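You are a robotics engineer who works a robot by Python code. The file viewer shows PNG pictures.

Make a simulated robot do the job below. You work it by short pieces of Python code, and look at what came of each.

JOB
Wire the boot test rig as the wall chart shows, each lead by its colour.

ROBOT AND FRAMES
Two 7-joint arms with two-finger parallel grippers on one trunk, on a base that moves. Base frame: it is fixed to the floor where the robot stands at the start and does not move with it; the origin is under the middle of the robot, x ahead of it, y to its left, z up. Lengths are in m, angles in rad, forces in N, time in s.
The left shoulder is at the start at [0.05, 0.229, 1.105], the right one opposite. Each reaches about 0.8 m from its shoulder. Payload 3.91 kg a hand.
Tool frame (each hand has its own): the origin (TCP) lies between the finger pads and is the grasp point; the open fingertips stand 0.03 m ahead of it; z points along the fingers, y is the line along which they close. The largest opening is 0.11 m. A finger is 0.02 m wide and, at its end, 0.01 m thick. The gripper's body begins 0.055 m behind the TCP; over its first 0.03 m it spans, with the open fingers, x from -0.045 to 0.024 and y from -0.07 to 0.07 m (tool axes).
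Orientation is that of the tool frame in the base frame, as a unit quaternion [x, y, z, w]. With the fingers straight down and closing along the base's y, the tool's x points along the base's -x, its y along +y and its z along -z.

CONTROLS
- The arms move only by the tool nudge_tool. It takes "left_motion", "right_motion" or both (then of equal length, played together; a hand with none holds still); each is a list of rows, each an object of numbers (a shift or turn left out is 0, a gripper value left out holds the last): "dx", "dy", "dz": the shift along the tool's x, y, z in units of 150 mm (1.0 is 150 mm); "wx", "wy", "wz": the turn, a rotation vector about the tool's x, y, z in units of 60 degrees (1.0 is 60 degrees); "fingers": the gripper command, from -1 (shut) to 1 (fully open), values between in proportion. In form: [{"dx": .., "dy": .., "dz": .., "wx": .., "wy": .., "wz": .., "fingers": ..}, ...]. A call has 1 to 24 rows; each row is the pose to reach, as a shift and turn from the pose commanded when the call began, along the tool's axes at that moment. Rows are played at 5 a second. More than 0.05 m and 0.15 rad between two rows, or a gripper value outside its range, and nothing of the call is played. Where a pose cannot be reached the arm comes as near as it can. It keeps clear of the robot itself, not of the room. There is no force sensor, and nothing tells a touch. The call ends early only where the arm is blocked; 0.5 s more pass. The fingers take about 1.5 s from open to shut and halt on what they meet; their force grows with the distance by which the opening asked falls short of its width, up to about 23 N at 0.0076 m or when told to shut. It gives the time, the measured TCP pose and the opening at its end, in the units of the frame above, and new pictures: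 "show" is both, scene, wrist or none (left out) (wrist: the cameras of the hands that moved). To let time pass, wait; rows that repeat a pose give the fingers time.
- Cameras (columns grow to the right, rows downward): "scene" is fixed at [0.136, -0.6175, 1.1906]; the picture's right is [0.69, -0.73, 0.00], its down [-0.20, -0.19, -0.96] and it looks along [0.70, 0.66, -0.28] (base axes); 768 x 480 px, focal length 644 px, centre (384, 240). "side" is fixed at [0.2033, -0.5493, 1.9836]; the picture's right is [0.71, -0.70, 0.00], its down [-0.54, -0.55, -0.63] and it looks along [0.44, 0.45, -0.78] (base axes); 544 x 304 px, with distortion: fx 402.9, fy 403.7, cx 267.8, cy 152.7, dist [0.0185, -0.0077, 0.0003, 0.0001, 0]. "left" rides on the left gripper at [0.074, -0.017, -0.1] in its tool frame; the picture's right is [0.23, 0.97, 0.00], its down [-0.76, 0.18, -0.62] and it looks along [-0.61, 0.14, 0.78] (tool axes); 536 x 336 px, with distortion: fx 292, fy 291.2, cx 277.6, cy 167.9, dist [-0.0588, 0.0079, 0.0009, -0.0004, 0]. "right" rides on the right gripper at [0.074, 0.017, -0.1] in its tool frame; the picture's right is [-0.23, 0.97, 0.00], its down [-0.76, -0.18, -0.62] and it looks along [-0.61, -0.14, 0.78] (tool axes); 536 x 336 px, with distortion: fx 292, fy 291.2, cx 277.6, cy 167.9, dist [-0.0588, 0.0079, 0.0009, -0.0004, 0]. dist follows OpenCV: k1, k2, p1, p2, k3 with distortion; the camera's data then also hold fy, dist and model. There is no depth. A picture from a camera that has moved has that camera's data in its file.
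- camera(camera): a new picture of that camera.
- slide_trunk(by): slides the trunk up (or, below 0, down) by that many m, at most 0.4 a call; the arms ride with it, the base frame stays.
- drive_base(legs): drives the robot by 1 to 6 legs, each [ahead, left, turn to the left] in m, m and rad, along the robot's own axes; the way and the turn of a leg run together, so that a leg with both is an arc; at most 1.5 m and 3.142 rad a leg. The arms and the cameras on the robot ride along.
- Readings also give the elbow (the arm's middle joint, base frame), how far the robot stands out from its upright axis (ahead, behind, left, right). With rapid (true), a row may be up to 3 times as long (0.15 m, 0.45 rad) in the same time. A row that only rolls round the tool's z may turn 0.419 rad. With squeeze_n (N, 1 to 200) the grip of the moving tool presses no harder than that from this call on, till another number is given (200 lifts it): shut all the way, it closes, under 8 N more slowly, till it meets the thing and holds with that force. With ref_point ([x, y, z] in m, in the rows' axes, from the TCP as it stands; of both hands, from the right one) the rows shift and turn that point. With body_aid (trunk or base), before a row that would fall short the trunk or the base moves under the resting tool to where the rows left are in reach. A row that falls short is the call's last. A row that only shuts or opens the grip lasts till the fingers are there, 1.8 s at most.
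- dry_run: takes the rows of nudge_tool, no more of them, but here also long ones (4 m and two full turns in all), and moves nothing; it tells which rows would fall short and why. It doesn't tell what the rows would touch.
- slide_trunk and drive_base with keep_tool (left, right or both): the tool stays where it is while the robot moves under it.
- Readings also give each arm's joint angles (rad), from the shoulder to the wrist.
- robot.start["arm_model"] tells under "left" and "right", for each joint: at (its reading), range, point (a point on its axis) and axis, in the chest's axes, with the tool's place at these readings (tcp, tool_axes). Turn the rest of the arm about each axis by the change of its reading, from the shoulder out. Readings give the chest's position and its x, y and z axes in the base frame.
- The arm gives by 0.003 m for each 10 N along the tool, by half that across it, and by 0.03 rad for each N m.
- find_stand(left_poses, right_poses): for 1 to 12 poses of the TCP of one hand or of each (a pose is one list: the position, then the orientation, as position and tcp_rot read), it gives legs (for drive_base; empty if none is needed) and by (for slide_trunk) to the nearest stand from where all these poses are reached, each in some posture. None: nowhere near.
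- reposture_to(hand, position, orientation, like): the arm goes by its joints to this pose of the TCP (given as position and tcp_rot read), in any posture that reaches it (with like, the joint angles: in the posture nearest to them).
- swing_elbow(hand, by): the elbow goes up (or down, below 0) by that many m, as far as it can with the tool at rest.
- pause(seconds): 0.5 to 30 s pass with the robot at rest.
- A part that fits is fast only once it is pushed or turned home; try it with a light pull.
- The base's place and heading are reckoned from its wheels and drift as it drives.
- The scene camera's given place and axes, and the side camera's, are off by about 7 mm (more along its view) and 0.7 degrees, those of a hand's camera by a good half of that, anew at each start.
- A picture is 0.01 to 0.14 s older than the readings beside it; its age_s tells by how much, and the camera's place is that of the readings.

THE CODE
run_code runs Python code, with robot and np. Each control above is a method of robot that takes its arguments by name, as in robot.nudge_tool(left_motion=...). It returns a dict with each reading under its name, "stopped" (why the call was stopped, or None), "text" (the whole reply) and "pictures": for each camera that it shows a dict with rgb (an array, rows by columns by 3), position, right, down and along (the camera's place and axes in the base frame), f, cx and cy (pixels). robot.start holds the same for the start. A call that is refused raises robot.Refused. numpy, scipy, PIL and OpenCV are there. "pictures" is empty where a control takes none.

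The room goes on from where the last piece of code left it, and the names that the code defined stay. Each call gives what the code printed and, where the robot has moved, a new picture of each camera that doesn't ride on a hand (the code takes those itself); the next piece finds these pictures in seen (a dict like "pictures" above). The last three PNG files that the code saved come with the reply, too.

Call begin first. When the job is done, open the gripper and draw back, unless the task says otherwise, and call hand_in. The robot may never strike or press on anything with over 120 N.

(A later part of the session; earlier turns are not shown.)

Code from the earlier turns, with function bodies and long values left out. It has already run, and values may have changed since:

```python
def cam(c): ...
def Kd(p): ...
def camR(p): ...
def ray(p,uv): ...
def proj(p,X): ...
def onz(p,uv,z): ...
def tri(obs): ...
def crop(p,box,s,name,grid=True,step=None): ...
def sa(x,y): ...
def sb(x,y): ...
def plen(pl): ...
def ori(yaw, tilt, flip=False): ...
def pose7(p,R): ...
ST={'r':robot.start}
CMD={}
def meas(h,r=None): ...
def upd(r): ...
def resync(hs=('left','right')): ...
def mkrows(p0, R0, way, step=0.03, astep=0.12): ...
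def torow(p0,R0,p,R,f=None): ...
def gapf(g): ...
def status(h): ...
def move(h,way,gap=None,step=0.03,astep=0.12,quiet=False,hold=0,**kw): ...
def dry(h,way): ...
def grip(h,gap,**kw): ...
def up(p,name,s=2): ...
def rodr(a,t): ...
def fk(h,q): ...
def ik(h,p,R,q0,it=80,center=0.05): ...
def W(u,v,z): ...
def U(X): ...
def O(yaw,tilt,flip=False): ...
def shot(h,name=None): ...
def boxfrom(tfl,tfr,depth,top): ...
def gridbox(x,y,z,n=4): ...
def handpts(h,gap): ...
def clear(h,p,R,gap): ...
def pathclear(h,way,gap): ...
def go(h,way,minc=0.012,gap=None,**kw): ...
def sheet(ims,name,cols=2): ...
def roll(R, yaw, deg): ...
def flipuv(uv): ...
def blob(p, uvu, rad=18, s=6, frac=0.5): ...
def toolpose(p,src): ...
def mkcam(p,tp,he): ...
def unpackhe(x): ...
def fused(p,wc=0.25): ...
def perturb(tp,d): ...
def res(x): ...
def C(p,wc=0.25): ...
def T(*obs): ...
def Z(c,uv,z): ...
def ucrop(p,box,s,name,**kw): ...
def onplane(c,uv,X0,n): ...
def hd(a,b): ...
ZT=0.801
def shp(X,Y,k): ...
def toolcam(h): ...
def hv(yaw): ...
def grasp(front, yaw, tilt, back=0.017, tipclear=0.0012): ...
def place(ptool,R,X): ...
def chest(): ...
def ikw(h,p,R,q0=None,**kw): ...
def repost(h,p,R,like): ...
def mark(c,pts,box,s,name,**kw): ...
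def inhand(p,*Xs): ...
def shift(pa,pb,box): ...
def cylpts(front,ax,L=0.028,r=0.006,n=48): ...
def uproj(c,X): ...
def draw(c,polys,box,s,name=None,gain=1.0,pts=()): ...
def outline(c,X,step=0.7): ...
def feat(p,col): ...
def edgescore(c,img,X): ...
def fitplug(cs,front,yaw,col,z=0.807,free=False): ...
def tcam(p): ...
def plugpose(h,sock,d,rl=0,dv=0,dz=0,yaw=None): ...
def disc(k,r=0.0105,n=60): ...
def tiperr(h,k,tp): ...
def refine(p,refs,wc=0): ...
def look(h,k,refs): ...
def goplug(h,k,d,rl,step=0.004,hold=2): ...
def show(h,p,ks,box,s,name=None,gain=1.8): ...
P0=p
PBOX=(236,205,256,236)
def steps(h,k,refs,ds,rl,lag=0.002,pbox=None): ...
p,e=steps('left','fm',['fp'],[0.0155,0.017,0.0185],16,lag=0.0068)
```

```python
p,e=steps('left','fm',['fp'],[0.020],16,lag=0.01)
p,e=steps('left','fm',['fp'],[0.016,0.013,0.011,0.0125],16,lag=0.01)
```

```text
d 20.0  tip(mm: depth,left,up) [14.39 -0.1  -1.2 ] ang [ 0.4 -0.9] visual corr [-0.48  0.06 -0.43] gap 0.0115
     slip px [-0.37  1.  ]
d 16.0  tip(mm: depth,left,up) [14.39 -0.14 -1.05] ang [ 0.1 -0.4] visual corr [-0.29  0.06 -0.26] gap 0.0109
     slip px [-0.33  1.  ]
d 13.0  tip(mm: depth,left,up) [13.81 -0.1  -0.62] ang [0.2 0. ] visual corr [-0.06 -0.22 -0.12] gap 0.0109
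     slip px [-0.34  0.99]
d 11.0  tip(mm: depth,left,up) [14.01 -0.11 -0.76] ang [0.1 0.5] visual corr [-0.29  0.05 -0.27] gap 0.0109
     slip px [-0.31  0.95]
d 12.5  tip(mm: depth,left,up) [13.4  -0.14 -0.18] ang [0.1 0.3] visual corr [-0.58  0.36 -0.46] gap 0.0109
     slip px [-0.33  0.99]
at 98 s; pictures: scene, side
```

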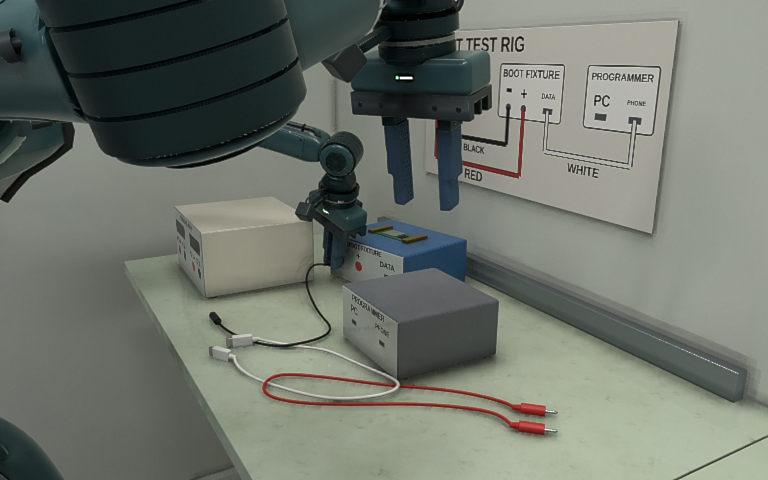

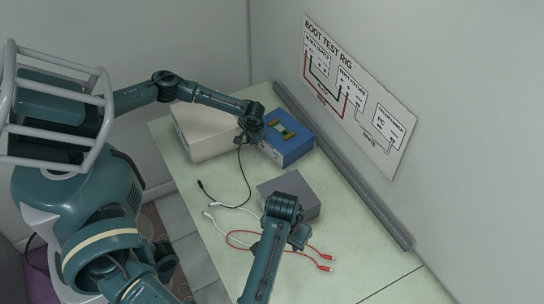

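```python
goplug('left','fm',0.0135,16)
grip('left',0.018)
t,R=CMD['left']
way=[(t-R[:,2]*0.03,R),(t-R[:,2]*0.06+hv(13.6)*-0.015+hv(103.6)*-0.02,R)]
print(pathclear('left',way,0.018))
move('left',way,step=0.008)
go('left',[(W(0.70,0.36,0.96),O(13,5))],gap=0.08,minc=0.005)
p=shot('left');up(p,'a.png')
```

```text
left t=99.8 p [0.8698 0.2067 0.8649] err mm [-0.5 -1.6  1.7] deg [ 0.05 -0.15  0.29] gap 0.0183 q [1.337, 0.421, -1.656, 1.073, 1.21, -1.475, 0.946] elb [0.665, 0.3845, 1.124] chestz 1.1936
{'fing': (0.0085, 'fix'), 'body': (0.0178, 'sup'), 'cam': (0.0621, 'sup')}
left t=102.3 p [0.8469 0.1727 0.9215] err mm [ 0.  -0.4  0.9] deg [ 0.05 -0.27  0.27] gap 0.0183 q [1.422, 0.403, -1.627, 1.197, 1.251, -1.606, 1.045] elb [0.6708, 0.3772, 1.1507] chestz 1.196
left t=103.3 p [0.7759 0.1391 0.9593] err mm [ 1.2 -0.5 -0.7] deg [-0.19 -0.39  0.21] gap 0.0797 q [1.396, 0.562, -1.478, 1.593, 1.339, -1.543, 1.255] elb [0.6637, 0.427, 1.1516] chestz 1.196
at 103 s; pictures: scene, side, a.png
```

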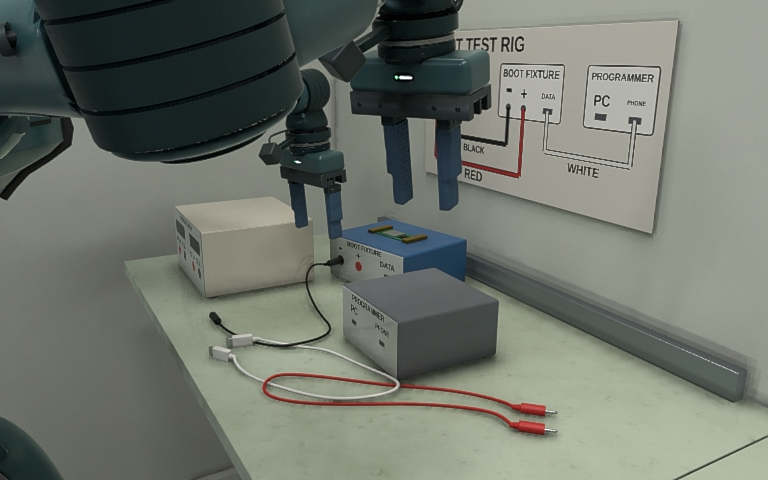

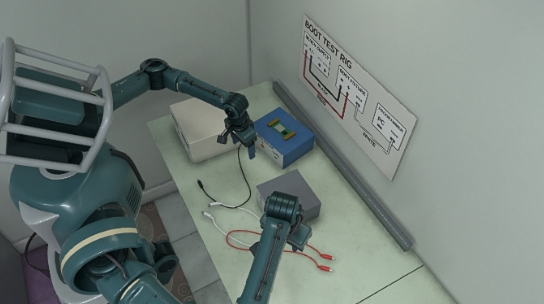

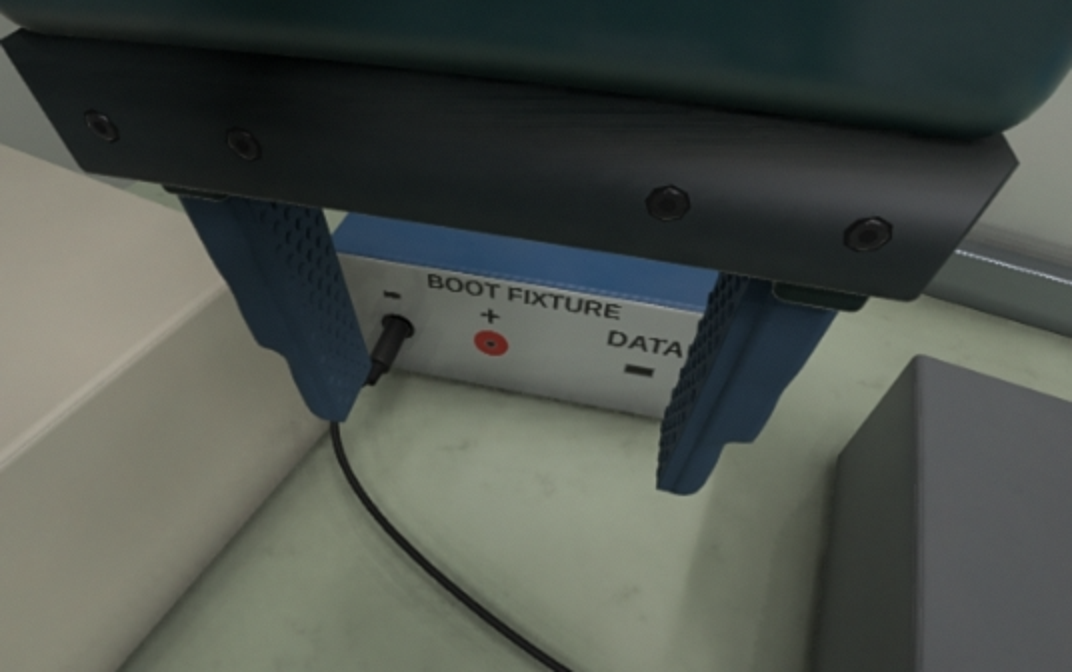

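```python
go('left',[(W(0.66,0.40,1.02),O(0,0)),(W(0.60,0.62,1.04),O(0,0))])
go('right',[(W(0.58,0.10,1.05),O(30,0)),(W(0.57,0.22,0.97),O(60,-15))],gap=0.11,hold=1)
q1=shot('right','a.png')
go('right',[(W(0.53,0.26,0.92),O(115,-5))],hold=1)
q2=shot('right','b.png')
```

```text
left t=106.0 p [0.7545 0.4182 1.0395] err mm [-0.6  0.7 -0.5] deg [ 0.06 -0.36  0.2 ] gap 0.0797 q [1.506, 1.347, -1.381, 1.871, 1.59, -1.693, 0.525] elb [0.5334, 0.6192, 1.1933] chestz 1.1932
right t=109.0 p [0.6097 0.0424 0.9703] err mm [ 0.3 -1.3  0.3] deg [-0.24  0.23 -0.02] gap 0.1095 q [1.489, 0.162, -1.6, 1.649, 1.602, -1.773, 0.454] elb [0.5149, -0.1973, 1.1639] chestz 1.192
right t=111.2 p [0.5844 0.0937 0.9203] err mm [1.5 0.  0.3] deg [ 0.06 -0.21  0.21] gap 0.1095 q [1.408, 0.122, -1.698, 1.822, 1.349, -1.552, -0.288] elb [0.5184, -0.1843, 1.1425] chestz 1.1965
at 111 s; pictures: scene, side, a.png, b.png
```

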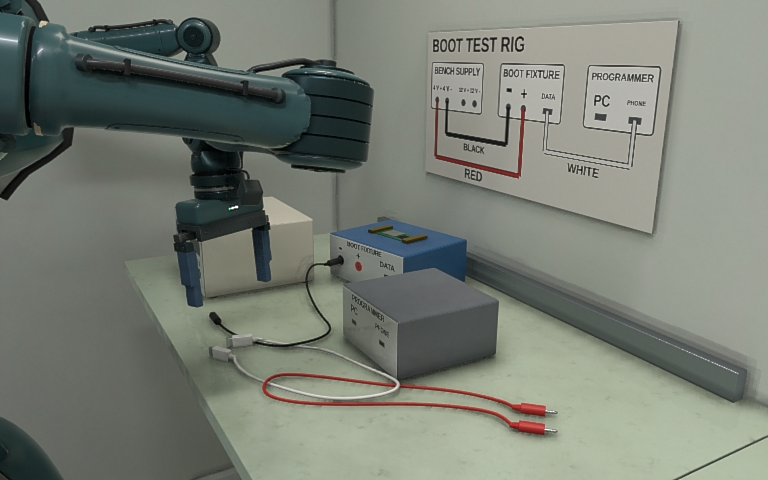

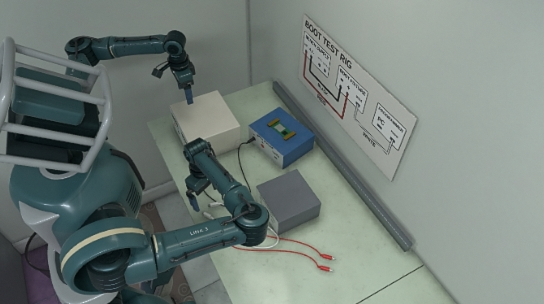

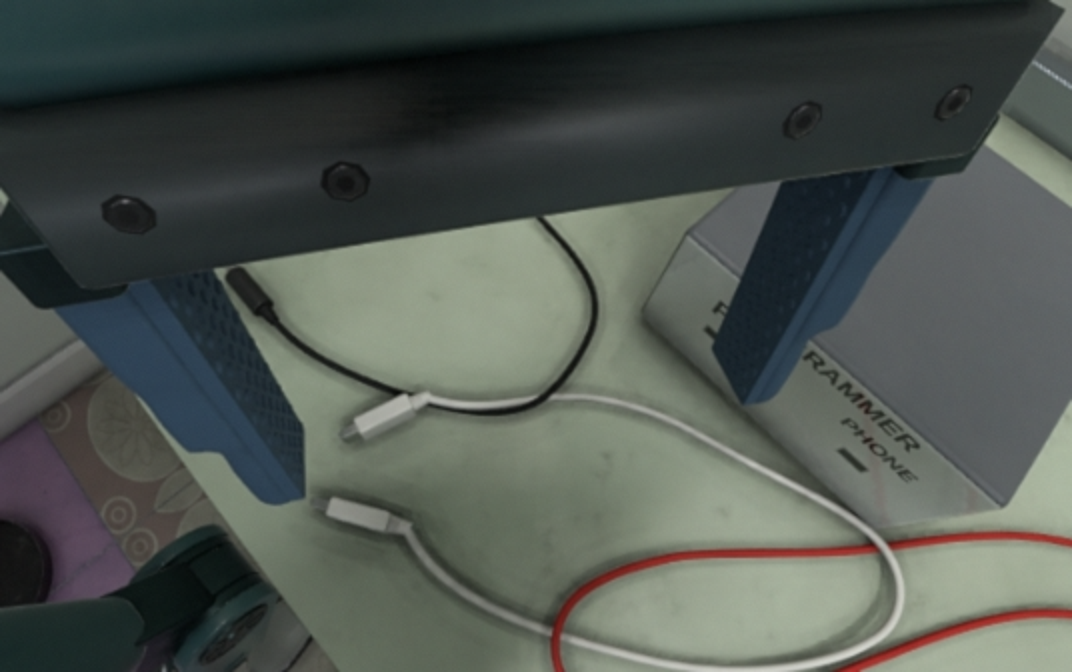

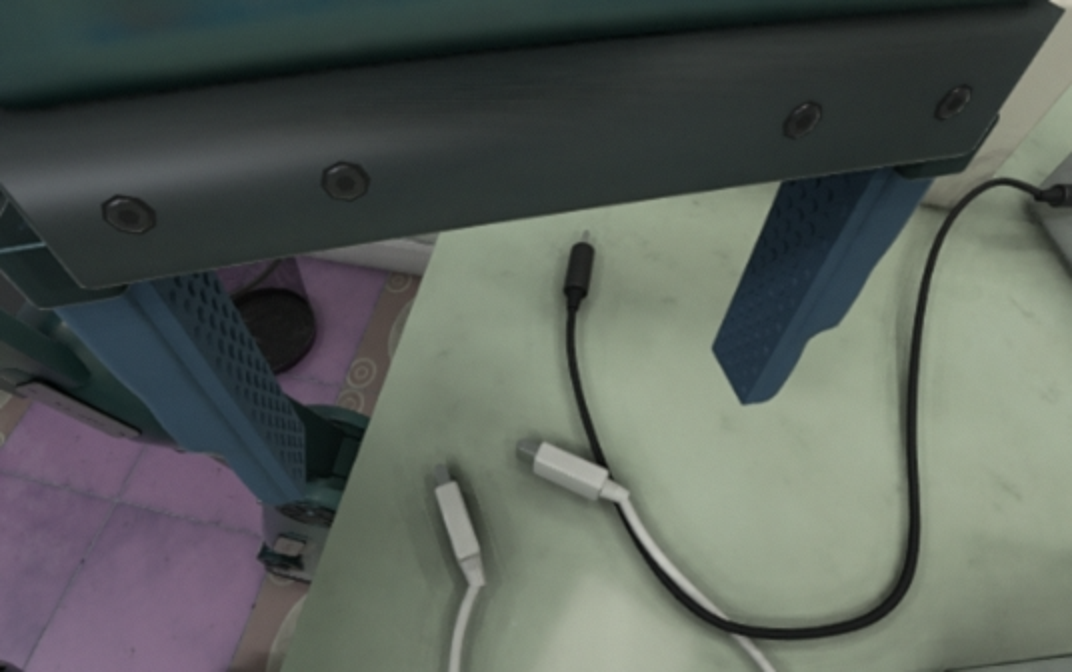

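```python
ucrop(q1,(145,180,235,280),11,'a.png');ucrop(q2,(200,205,330,305),10,'b.png');S1=cam('scene');crop(S1,(195,320,275,370),14,'c.png')
```

```text
at 111 s; pictures: a.png, b.png, c.png
```

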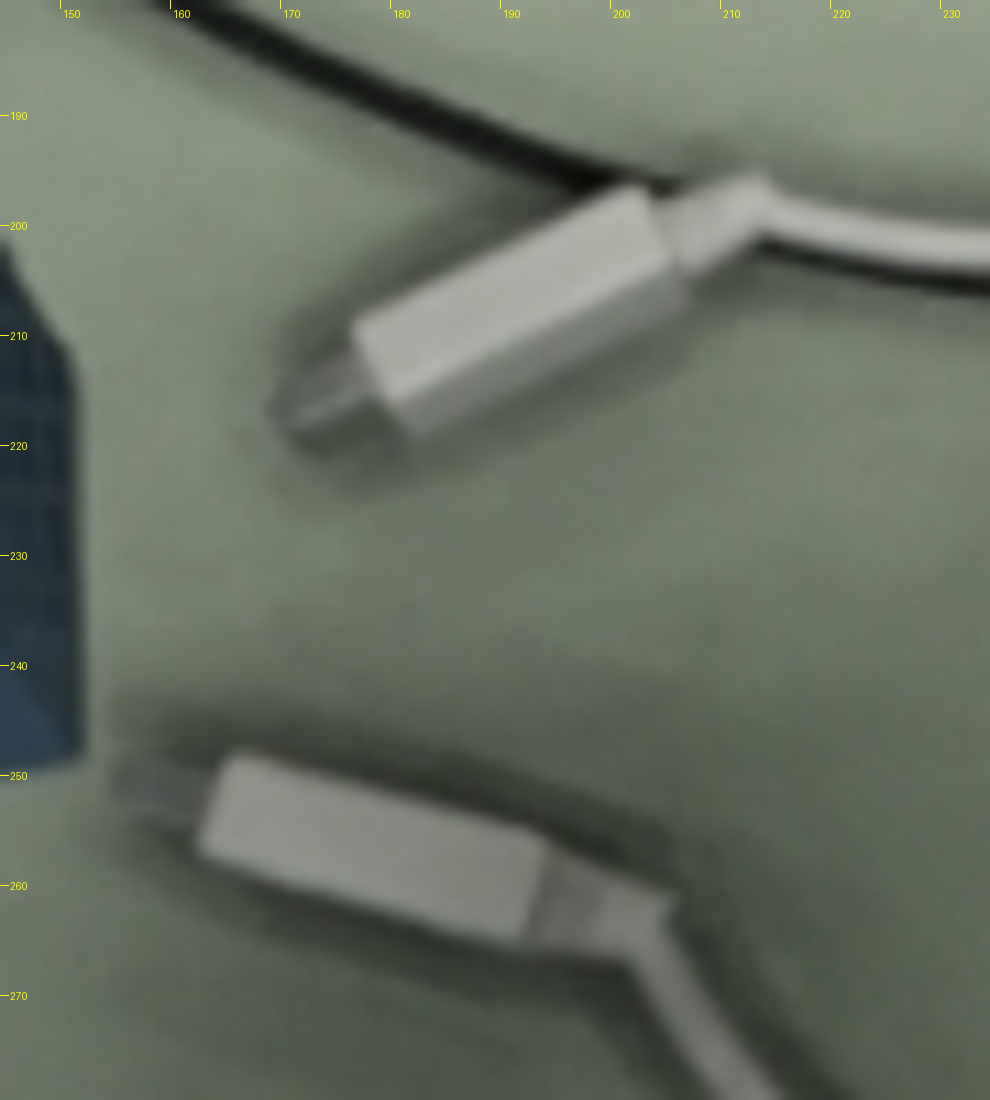

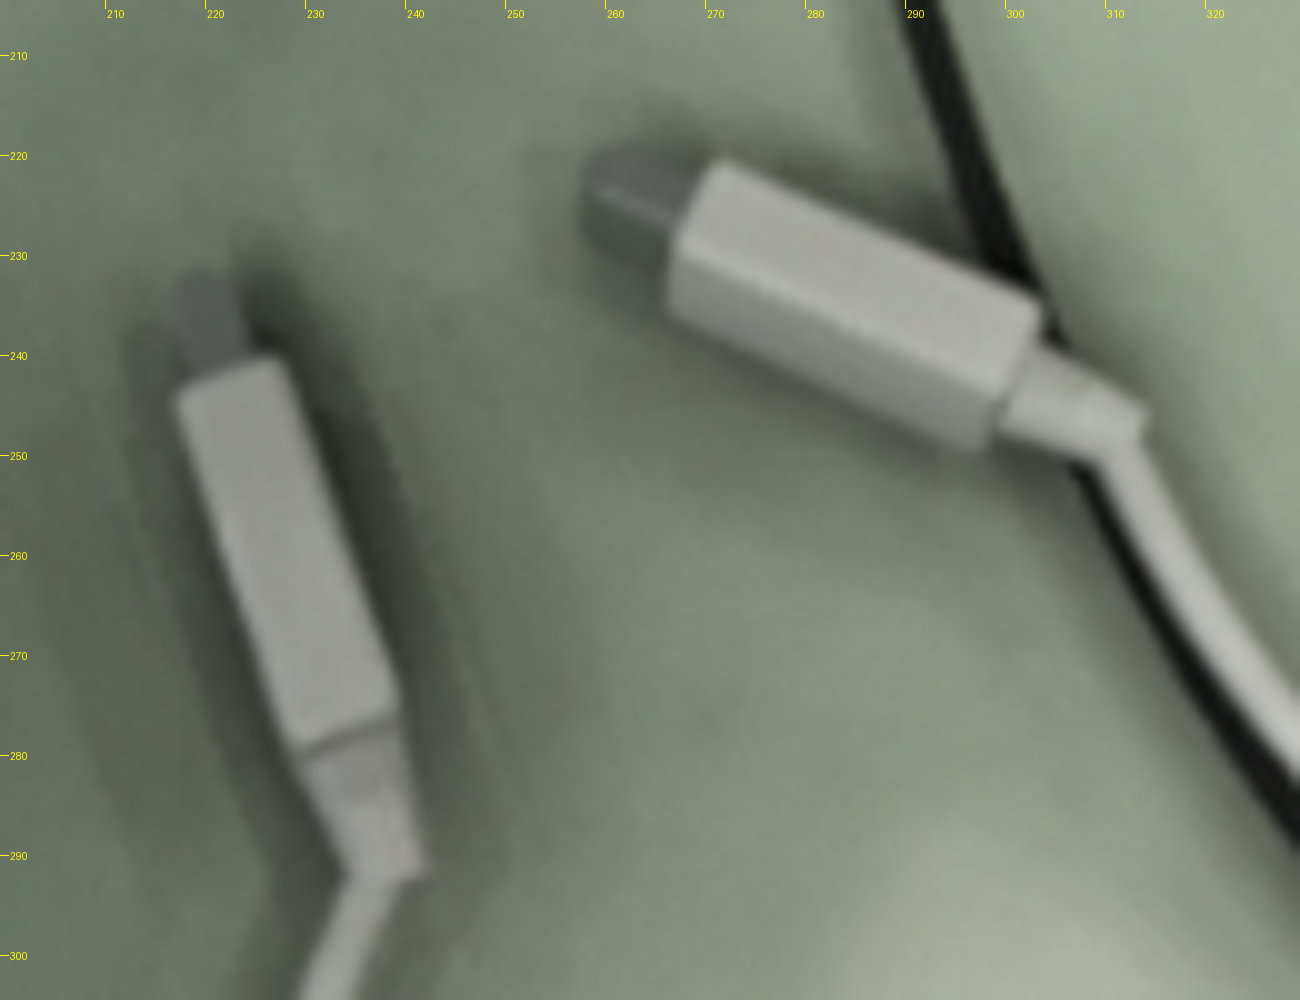

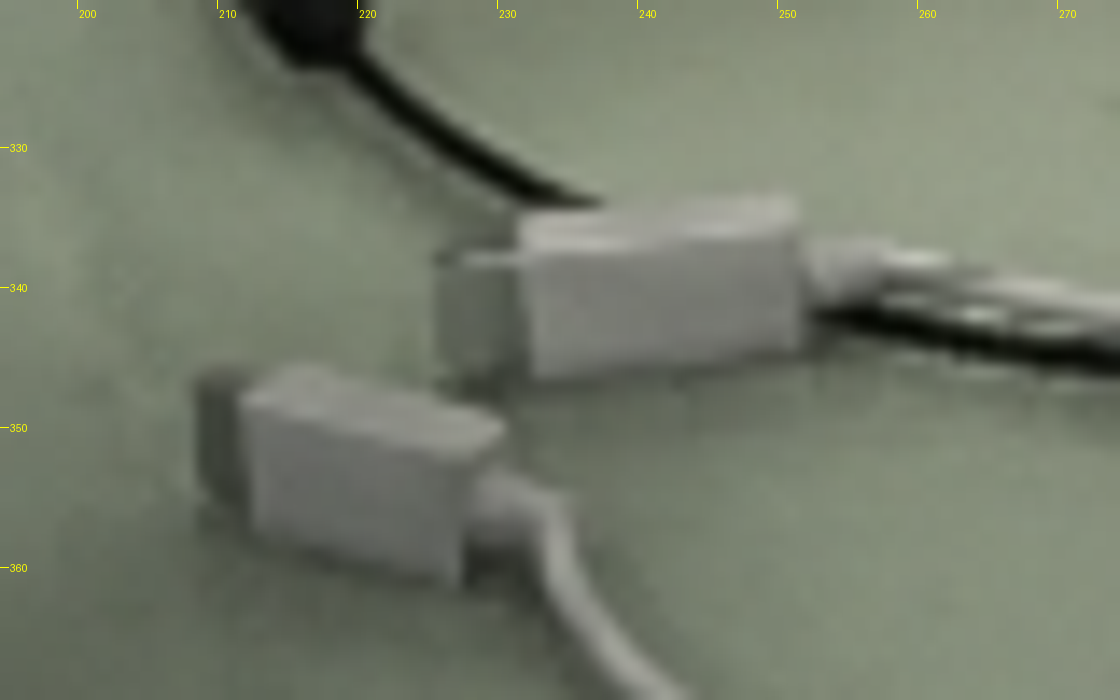

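```python
c1,c2=C(q1),C(q2)
w1=[T((c1,a),(c2,b)) for a,b in (((180.3,216.5),(267,229)),((176.5,208.8),(271.5,220.2)),((202.5,196),(303.8,234.5)),((206,203.5),(299.3,244)))]
w2=[T((c1,a),(c2,b)) for a,b in (((162.5,257),(216.8,244.5)),((166,247.8),(227.3,240)),((194.5,255.5),(239,275)),((192.3,265.5),(228.6,279.3)))]
for w in (w1,w2):
    f=(w[0]+w[1])/2;r=(w[2]+w[3])/2;print(U(f),U(r),hd(f,r),np.linalg.norm(f-r),np.linalg.norm(w[0]-w[1]),np.linalg.norm(w[2]-w[3]))
print('tongue tip',U(Z(c2,(258.5,221),0.813)),U(Z(c2,(219,232),0.813)))
print('B1',U(Z(c2,(291,124),0.807)),U(Z(c2,(287,146),0.807)))
for uv in [(285,175),(300,228),(335,292),(365,313),(400,317),(445,303),(457,250),(458,180)]: print(U(Z(c2,uv,0.803)))
print('edge',U(Z(c2,(220,117),ZT)),U(Z(c2,(142,335),ZT)))
```

```text
[0.535  0.2754 0.8222] 0.0
[0.5368 0.2856 0.8165] 0.1
[0.5628 0.2792 0.817 ] 0.2
[0.5605 0.2709 0.8177] 0.3
[0.5007 0.2587 0.8138] 0.3
[0.5084 0.2615 0.8207] 0.2
[0.5229 0.2393 0.8211] 0.5
[0.5166 0.2342 0.8223] 0.2
[0.5359 0.2805 0.8193] [0.5617 0.275  0.8173] 168.07101278577798 0.026441984696698694 0.011813460087961353 0.00864995980073558
[0.5046 0.2601 0.8172] [0.5198 0.2368 0.8217] 123.08645141813393 0.028218860843277495 0.010718744763308079 0.008177574092034217
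tongue tip [0.5269 0.2842 0.813 ] [0.4992 0.2686 0.813 ]
B1 [0.5366 0.3964 0.807 ] [0.537  0.3677 0.807 ]
[0.5403 0.3375 0.803 ]
[0.5604 0.2897 0.803 ]
[0.5922 0.2458 0.803 ]
[0.6143 0.2358 0.803 ]
[0.6391 0.2379 0.803 ]
[0.6728 0.2538 0.803 ]
[0.6877 0.2974 0.803 ]
[0.6995 0.3677 0.803 ]
edge [0.4623 0.3947 0.801 ] [0.4663 0.1894 0.801 ]
at 111 s; pictures: none, as the robot has not moved
```

```python
w1=[Z(c2,b,0.815) for b in ((267,229),(271.5,220.2),(303.8,234.5),(299.3,244))]
f=(w1[0]+w1[1])/2;r=(w1[2]+w1[3])/2;yw=hd(f,r);print(U(f),U(r),yw,np.linalg.norm(f-r))
wf=f.copy();wf[2]=0.808
gp,gR=grasp(wf,yw,3,back=0.014,tipclear=0.002);print(clear('right',gp,gR,0.03))
go('right',[(gp+[0,0,0.07],gR),(gp+[0,0,0.035],gR)],gap=0.035,hold=1)
q3=shot('right');c3=C(q3)
mark(c3,w1,(180,130,380,300),6,'a.png');
```

```text
[0.5357 0.2822 0.815 ] [0.5617 0.2759 0.815 ] 166.29546935221117 0.026764726867029714
{'fing': (0.002, 'table'), 'body': (0.0862, 'table'), 'cam': (0.0361, 'prg')}
right t=113.6 p [0.6089 0.1056 0.8675] err mm [ 0.9  0.2 -1. ] deg [-0.   -0.03 -0.04] gap 0.035 q [1.353, 0.103, -1.763, 1.641, 1.386, -1.365, -1.332] elb [0.5165, -0.1754, 1.1198] chestz 1.1905
at 114 s; pictures: scene, side, a.png
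```

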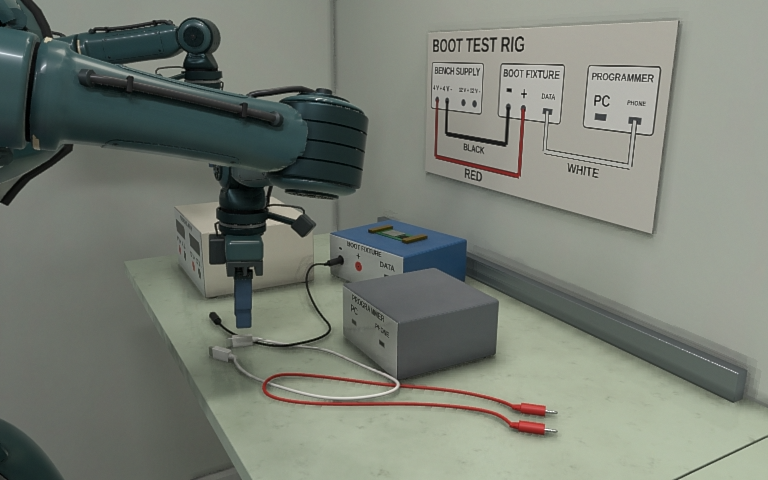

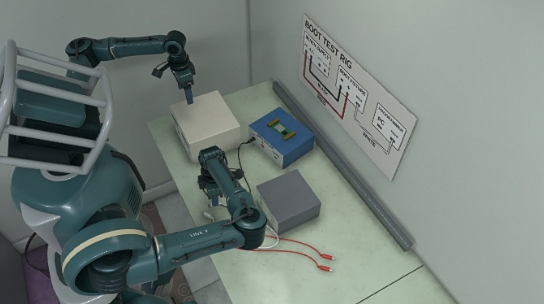

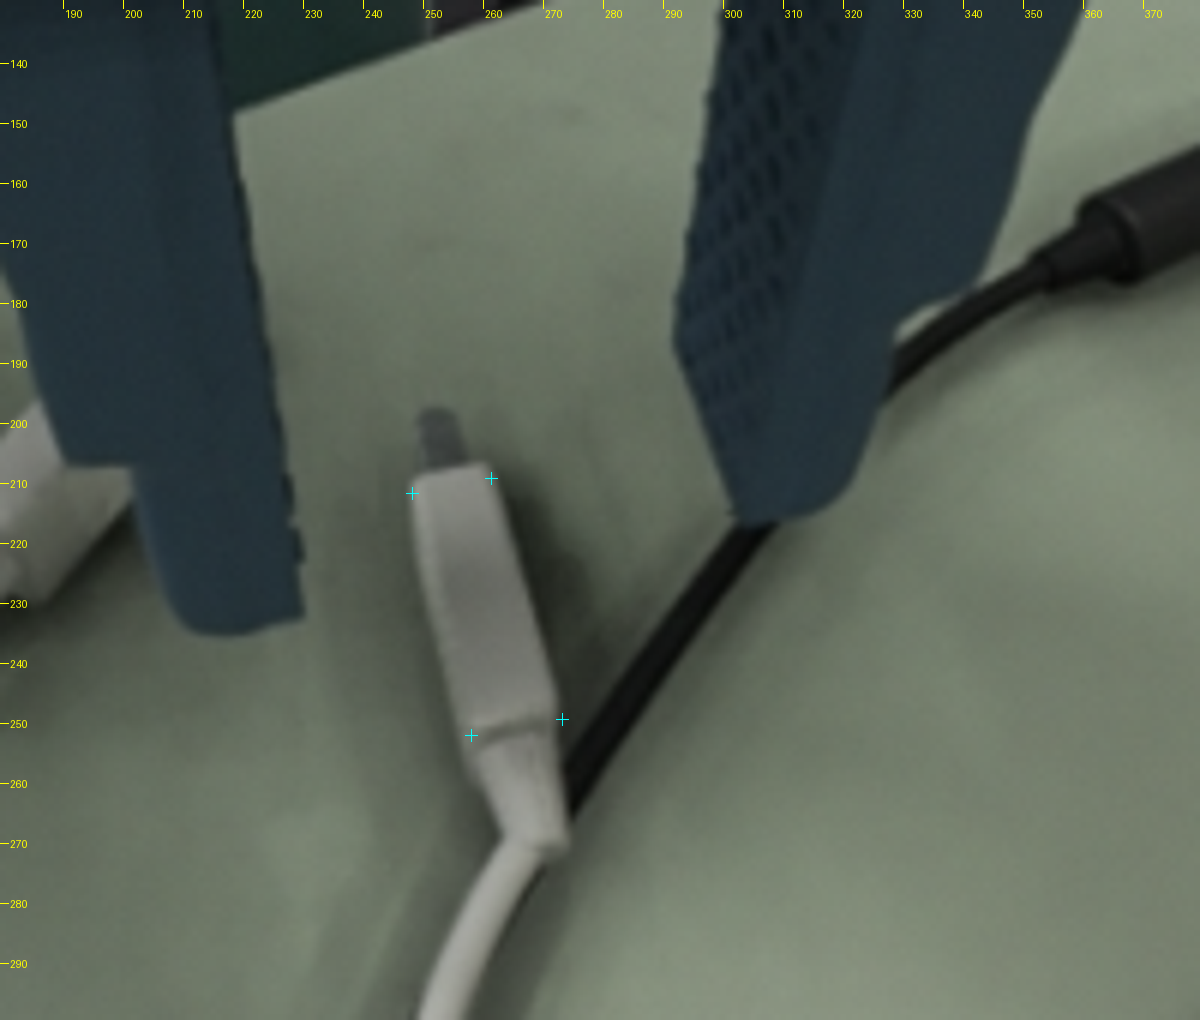

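```python
gp,gR=grasp(wf+hv(yw)*0.001,yw,3,back=0.014,tipclear=0.0055)
move('right',[(gp+[0,0,0.02],gR)],gap=0.024,step=0.01,quiet=True)
move('right',[(gp,gR)],step=0.007,hold=1)
grip('right',0.0);upd(robot.pause(seconds=0.5))
move('right',[(gp+[0,0,0.022],gR)],step=0.008,hold=1)
q4=shot('right');up(q4,'a.png');print(ST['r']['right_finger_gap'])
```

```text
right t=115.3 p [0.6065 0.1072 0.8366] err mm [-0.8  1.4 -0.4] deg [-0.   -0.03 -0.04] gap 0.0239 q [1.299, 0.089, -1.799, 1.595, 1.337, -1.321, -1.344] elb [0.5152, -0.1698, 1.1026] chestz 1.1905
right t=116.1 p [0.6065 0.1069 0.8365] err mm [-0.8  1.1 -0.5] deg [-0.   -0.03 -0.04] gap 0.0076 q [1.299, 0.089, -1.799, 1.595, 1.337, -1.321, -1.344] elb [0.5129, -0.1707, 1.1024] chestz 1.1905
right t=117.6 p [0.6068 0.1053 0.8585] err mm [-0.5 -0.5 -0.5] deg [-0.   -0.03 -0.04] gap 0.0076 q [1.332, 0.103, -1.768, 1.634, 1.365, -1.358, -1.333] elb [0.5159, -0.1715, 1.1125] chestz 1.1905
0.0076
at 118 s; pictures: scene, side, a.png
```

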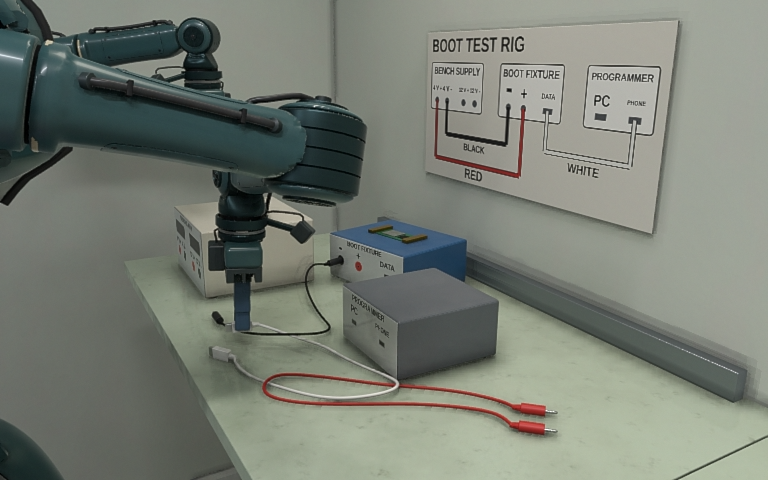

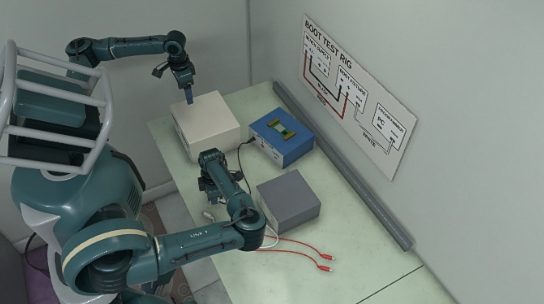

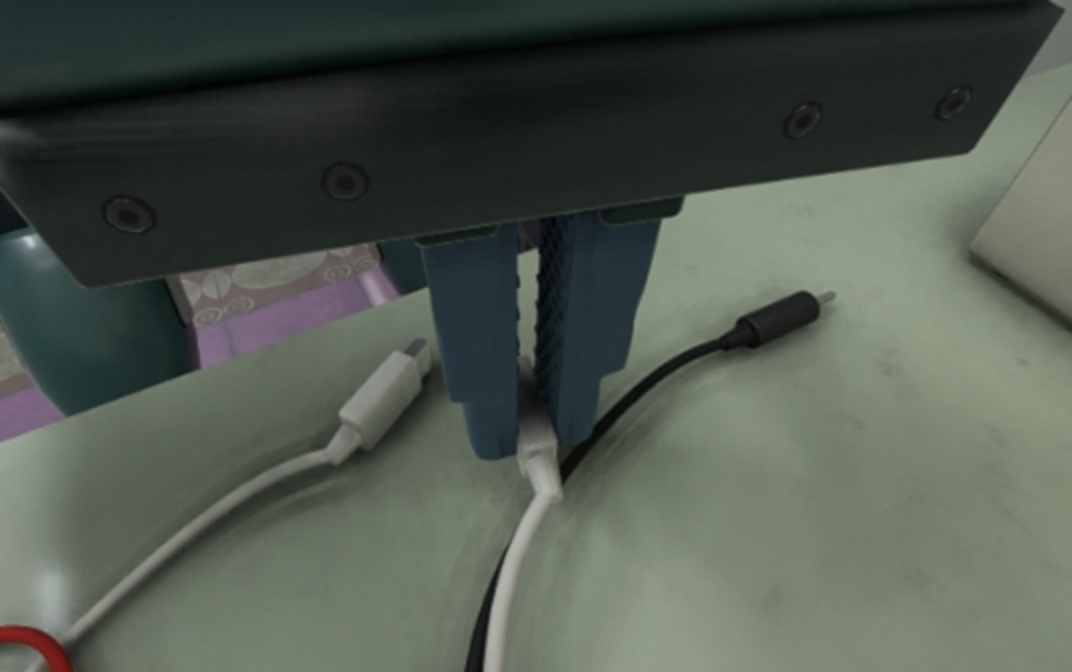

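```python
tp,tR=grasp(W(0.622,0.335,0.808),85,3,back=0.014,tipclear=0.0055)
way=[(tp+[0,0,0.024],tR)];print(pathclear('right',way,0.01))
go('right',way,step=0.012,astep=0.1,minc=0.01)
move('right',[(tp+[0,0,0.0005],tR)],step=0.008,hold=1)
q5=shot('right');up(q5,'a.png')
```

```text
{'fing': (0.0276, 'table'), 'body': (0.0606, 'prg'), 'cam': (0.0555, 'prg')}
right t=121.2 p [0.6883 0.1242 0.8608] err mm [ 1.3  0.1 -0.2] deg [-0.01  0.09 -0.11] gap 0.0076 q [1.258, -0.033, -1.635, 1.286, 1.292, -1.382, -0.134] elb [0.5213, -0.132, 1.0982] chestz 1.193
right t=122.4 p [0.687  0.1236 0.8372] err mm [ 0.  -0.5 -0.3] deg [ 0.05 -0.01  0.14] gap 0.0076 q [1.225, -0.044, -1.677, 1.244, 1.276, -1.326, -0.152] elb [0.5154, -0.128, 1.0899] chestz 1.1951
at 122 s; pictures: scene, side, a.png
```

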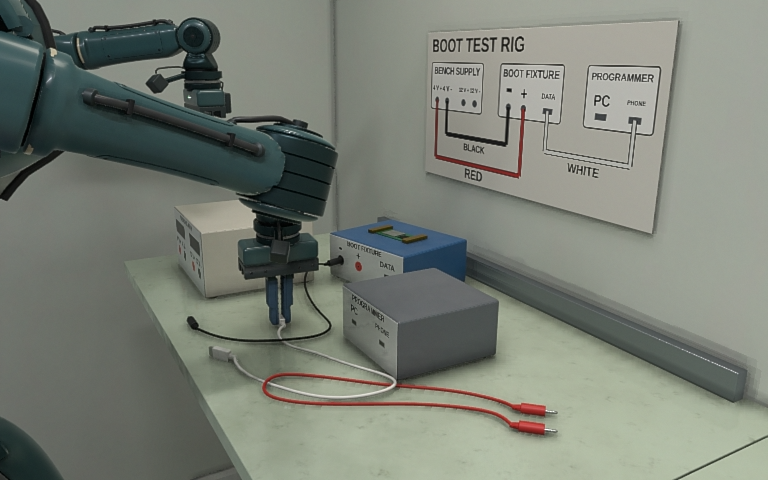

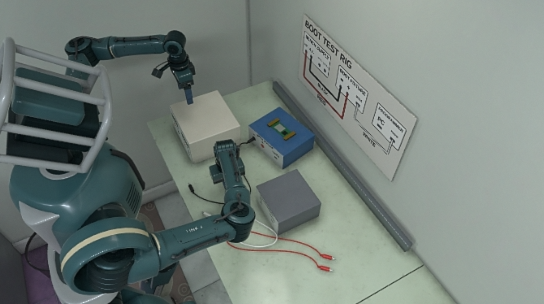

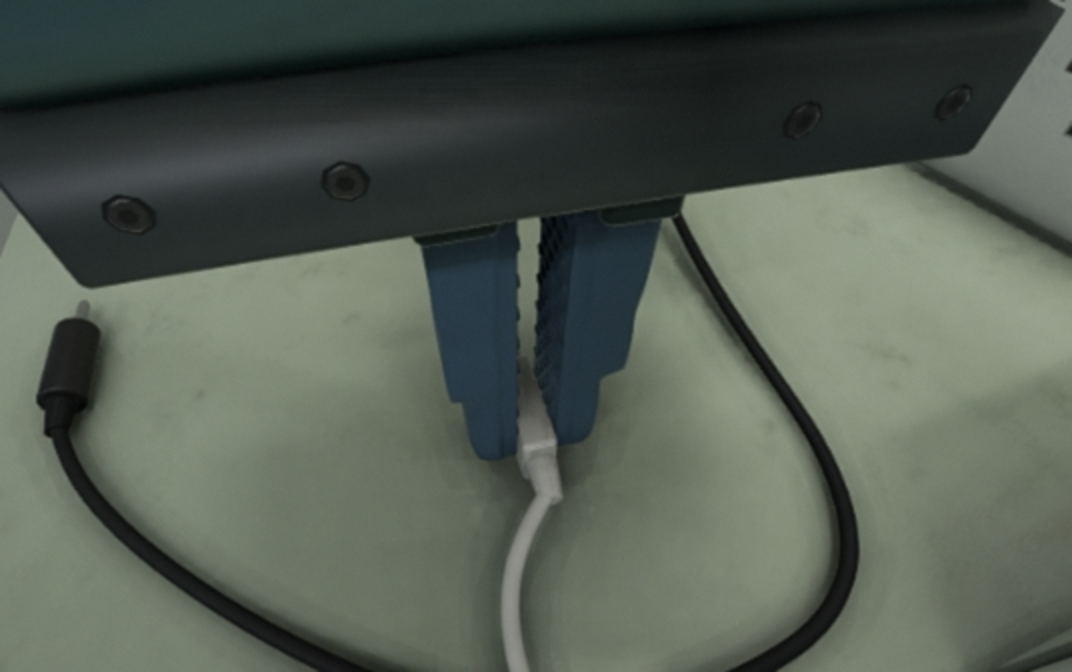

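```python
grip('right',0.036)
q6=shot('right')
pz=tp+[0,0,0.005];rt=hv(85-90)
move('right',[(pz,tR)],step=0.005,quiet=True)
move('right',[(pz+rt*0.012,tR)],step=0.006,quiet=True)
move('right',[(pz+rt*0.024,tR)],step=0.002,hold=1)
q7=shot('right')
move('right',[(pz+rt*0.02+[0,0,0.04],tR)],step=0.01,hold=1)
q8=shot('right')
sheet([np.array(ucrop(q,(190,150,340,300),3,None,step=10)) for q in (q6,q7,q8)],'a.png',3)
```

```text
right t=123.2 p [0.687  0.1234 0.8372] err mm [ 0.  -0.7 -0.3] deg [ 0.05 -0.01  0.14] gap 0.0356 q [1.225, -0.044, -1.676, 1.244, 1.276, -1.326, -0.15] elb [0.5184, -0.1293, 1.0911] chestz 1.195
right t=126.3 p [0.7096 0.1154 0.842 ] err mm [0.4 0.3 0. ] deg [ 0.28 -0.13 -0.02] gap 0.0356 q [1.234, -0.063, -1.649, 1.145, 1.3, -1.332, -0.239] elb [0.5191, -0.1242, 1.0915] chestz 1.195
right t=127.9 p [0.7055 0.1167 0.8822] err mm [0.  0.1 0.2] deg [ 0.28 -0.13 -0.02] gap 0.0356 q [1.293, -0.035, -1.604, 1.241, 1.325, -1.407, -0.192] elb [0.5253, -0.1351, 1.1106] chestz 1.195
at 128 s; pictures: scene, side, a.png
```

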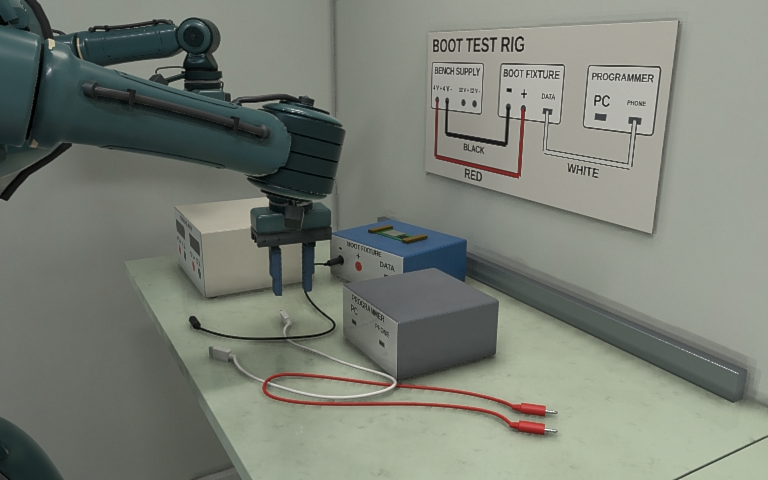

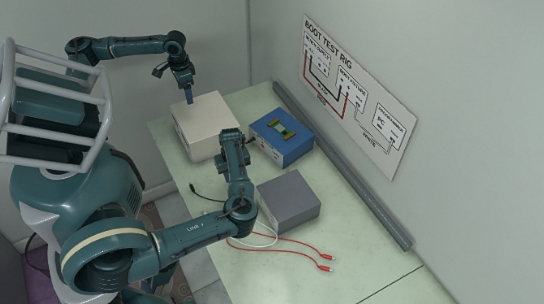

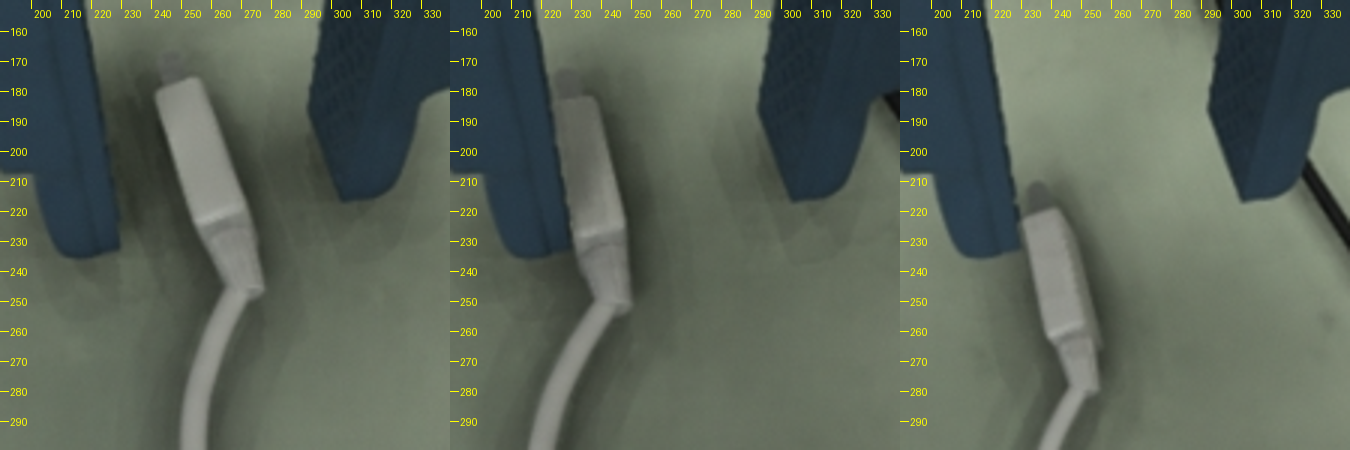

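```python
c8=C(q8,0)
ucrop(q8,(215,200,275,290),10,'b.png')
w1=[Z(c8,b,0.816) for b in ((230,223),(243,218.5),(251,259),(238,263))]
f=(w1[0]+w1[1])/2;r=(w1[2]+w1[3])/2;yw=hd(f,r);print(U(f),U(r),yw,np.linalg.norm(f-r),np.linalg.norm(w1[0]-w1[1]))
print(U(tp+rt*0.02))
```

```text
[0.6304 0.3391 0.816 ] [0.6276 0.3114 0.816 ] 84.18930222237954 0.027867302039246165 0.008842877366739351
[0.6406 0.3178 0.837 ]
at 128 s; pictures: b.png
```

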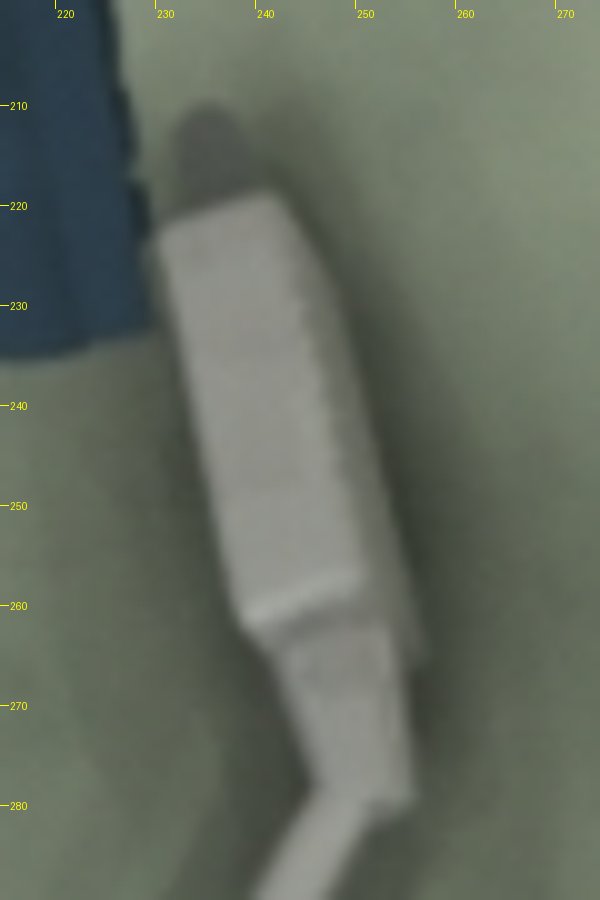

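```python
def tip_over(h,ctr,yaw,side=1,hh=0.0115,upto=75,gap=0.036,look=(25,50,75)):
    R=O(yaw,0);rt=hv(yaw-90)*side;piv=np.r_[ctr[:2],ZT]+rt*0.0042
    def pose(a,back=0):
        a=np.radians(a);x=-0.0084*np.cos(a)+hh*np.sin(a);z=0.0084*np.sin(a)+hh*np.cos(a)
        return piv+rt*(x+gap/2-back)+np.array([0,0,z+0.029]),R
    move(h,[(pose(0,0.005)[0]+[0,0,0.02],R)],gap=gap,step=0.015,quiet=True)
    move(h,[pose(0,0.005)],step=0.007,quiet=True,hold=1);move(h,[pose(0,0.001)],step=0.004,hold=1)
    ps=[];a0=0
    for a in look:
        move(h,[pose(b) for b in np.arange(a0+5,a+1,5)],quiet=True);ps.append(shot(h));a0=a
    move(h,[(CMD[h][0]+[0,0,0.035],R)],step=0.008,hold=1);ps.append(shot(h))
    return ps
ps=tip_over('right',(f+r)/2,yw)
sheet([np.array(ucrop(q,(200,150,310,300),3,None,step=10)) for q in ps],'a.png',4)
```

```text
right t=130.0 p [0.7089 0.1211 0.841 ] err mm [ 0.5 -1.1 -0.5] deg [-0.19 -0.13 -0.03] gap 0.0356 q [1.253, -0.12, -1.676, 1.091, 1.316, -1.372, -0.215] elb [0.5253, -0.1065, 1.0934] chestz 1.1934
right t=135.3 p [0.7262 0.1149 0.8752] err mm [ 0.9 -0.2 -0.9] deg [-0.19 -0.13 -0.03] gap 0.0356 q [1.306, -0.119, -1.621, 1.07, 1.344, -1.431, -0.257] elb [0.5287, -0.1069, 1.1138] chestz 1.1934
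at 135 s; pictures: scene, side, a.png
```

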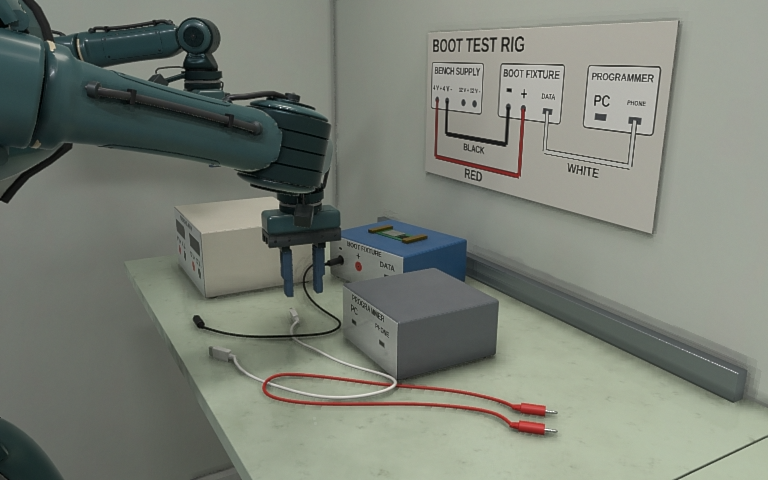

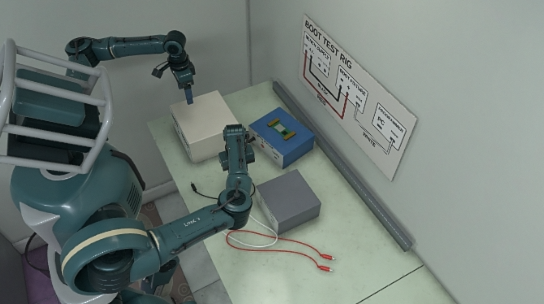

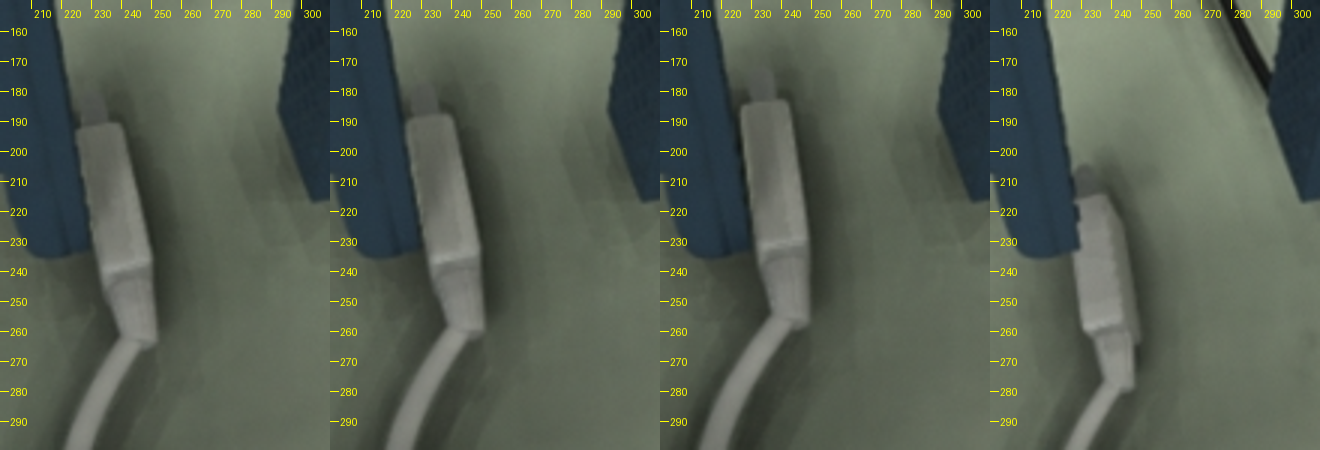

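```python
go('right',[(W(0.64,0.30,0.97),O(85,0)),(W(0.58,-0.02,1.0),O(30,0))])
D1=cam('side');S1=cam('scene')
go('left',[(W(0.52,0.50,1.0),O(40,0)),(W(0.51,0.40,0.92),O(75,0))],gap=0.06,hold=1)
p=shot('left');up(p,'a.png');pB=p
```

```text
right t=138.7 p [ 0.5482 -0.1892  0.9974] err mm [-0.6 -0.5 -2.6] deg [ 0.25 -0.2  -0.14] gap 0.0356 q [1.421, 1.075, -1.422, 2.107, 1.518, -1.614, 0.504] elb [0.3111, -0.3742, 1.1753] chestz 1.196
left t=141.5 p [0.6028 0.2316 0.9195] err mm [-1.9 -1.8 -0.5] deg [ 0.06 -0.1   0.25] gap 0.0599 q [1.272, 0.927, -1.566, 2.307, 1.281, -1.522, 2.702] elb [0.6185, 0.5309, 1.1303] chestz 1.191
at 142 s; pictures: scene, side, a.png
```

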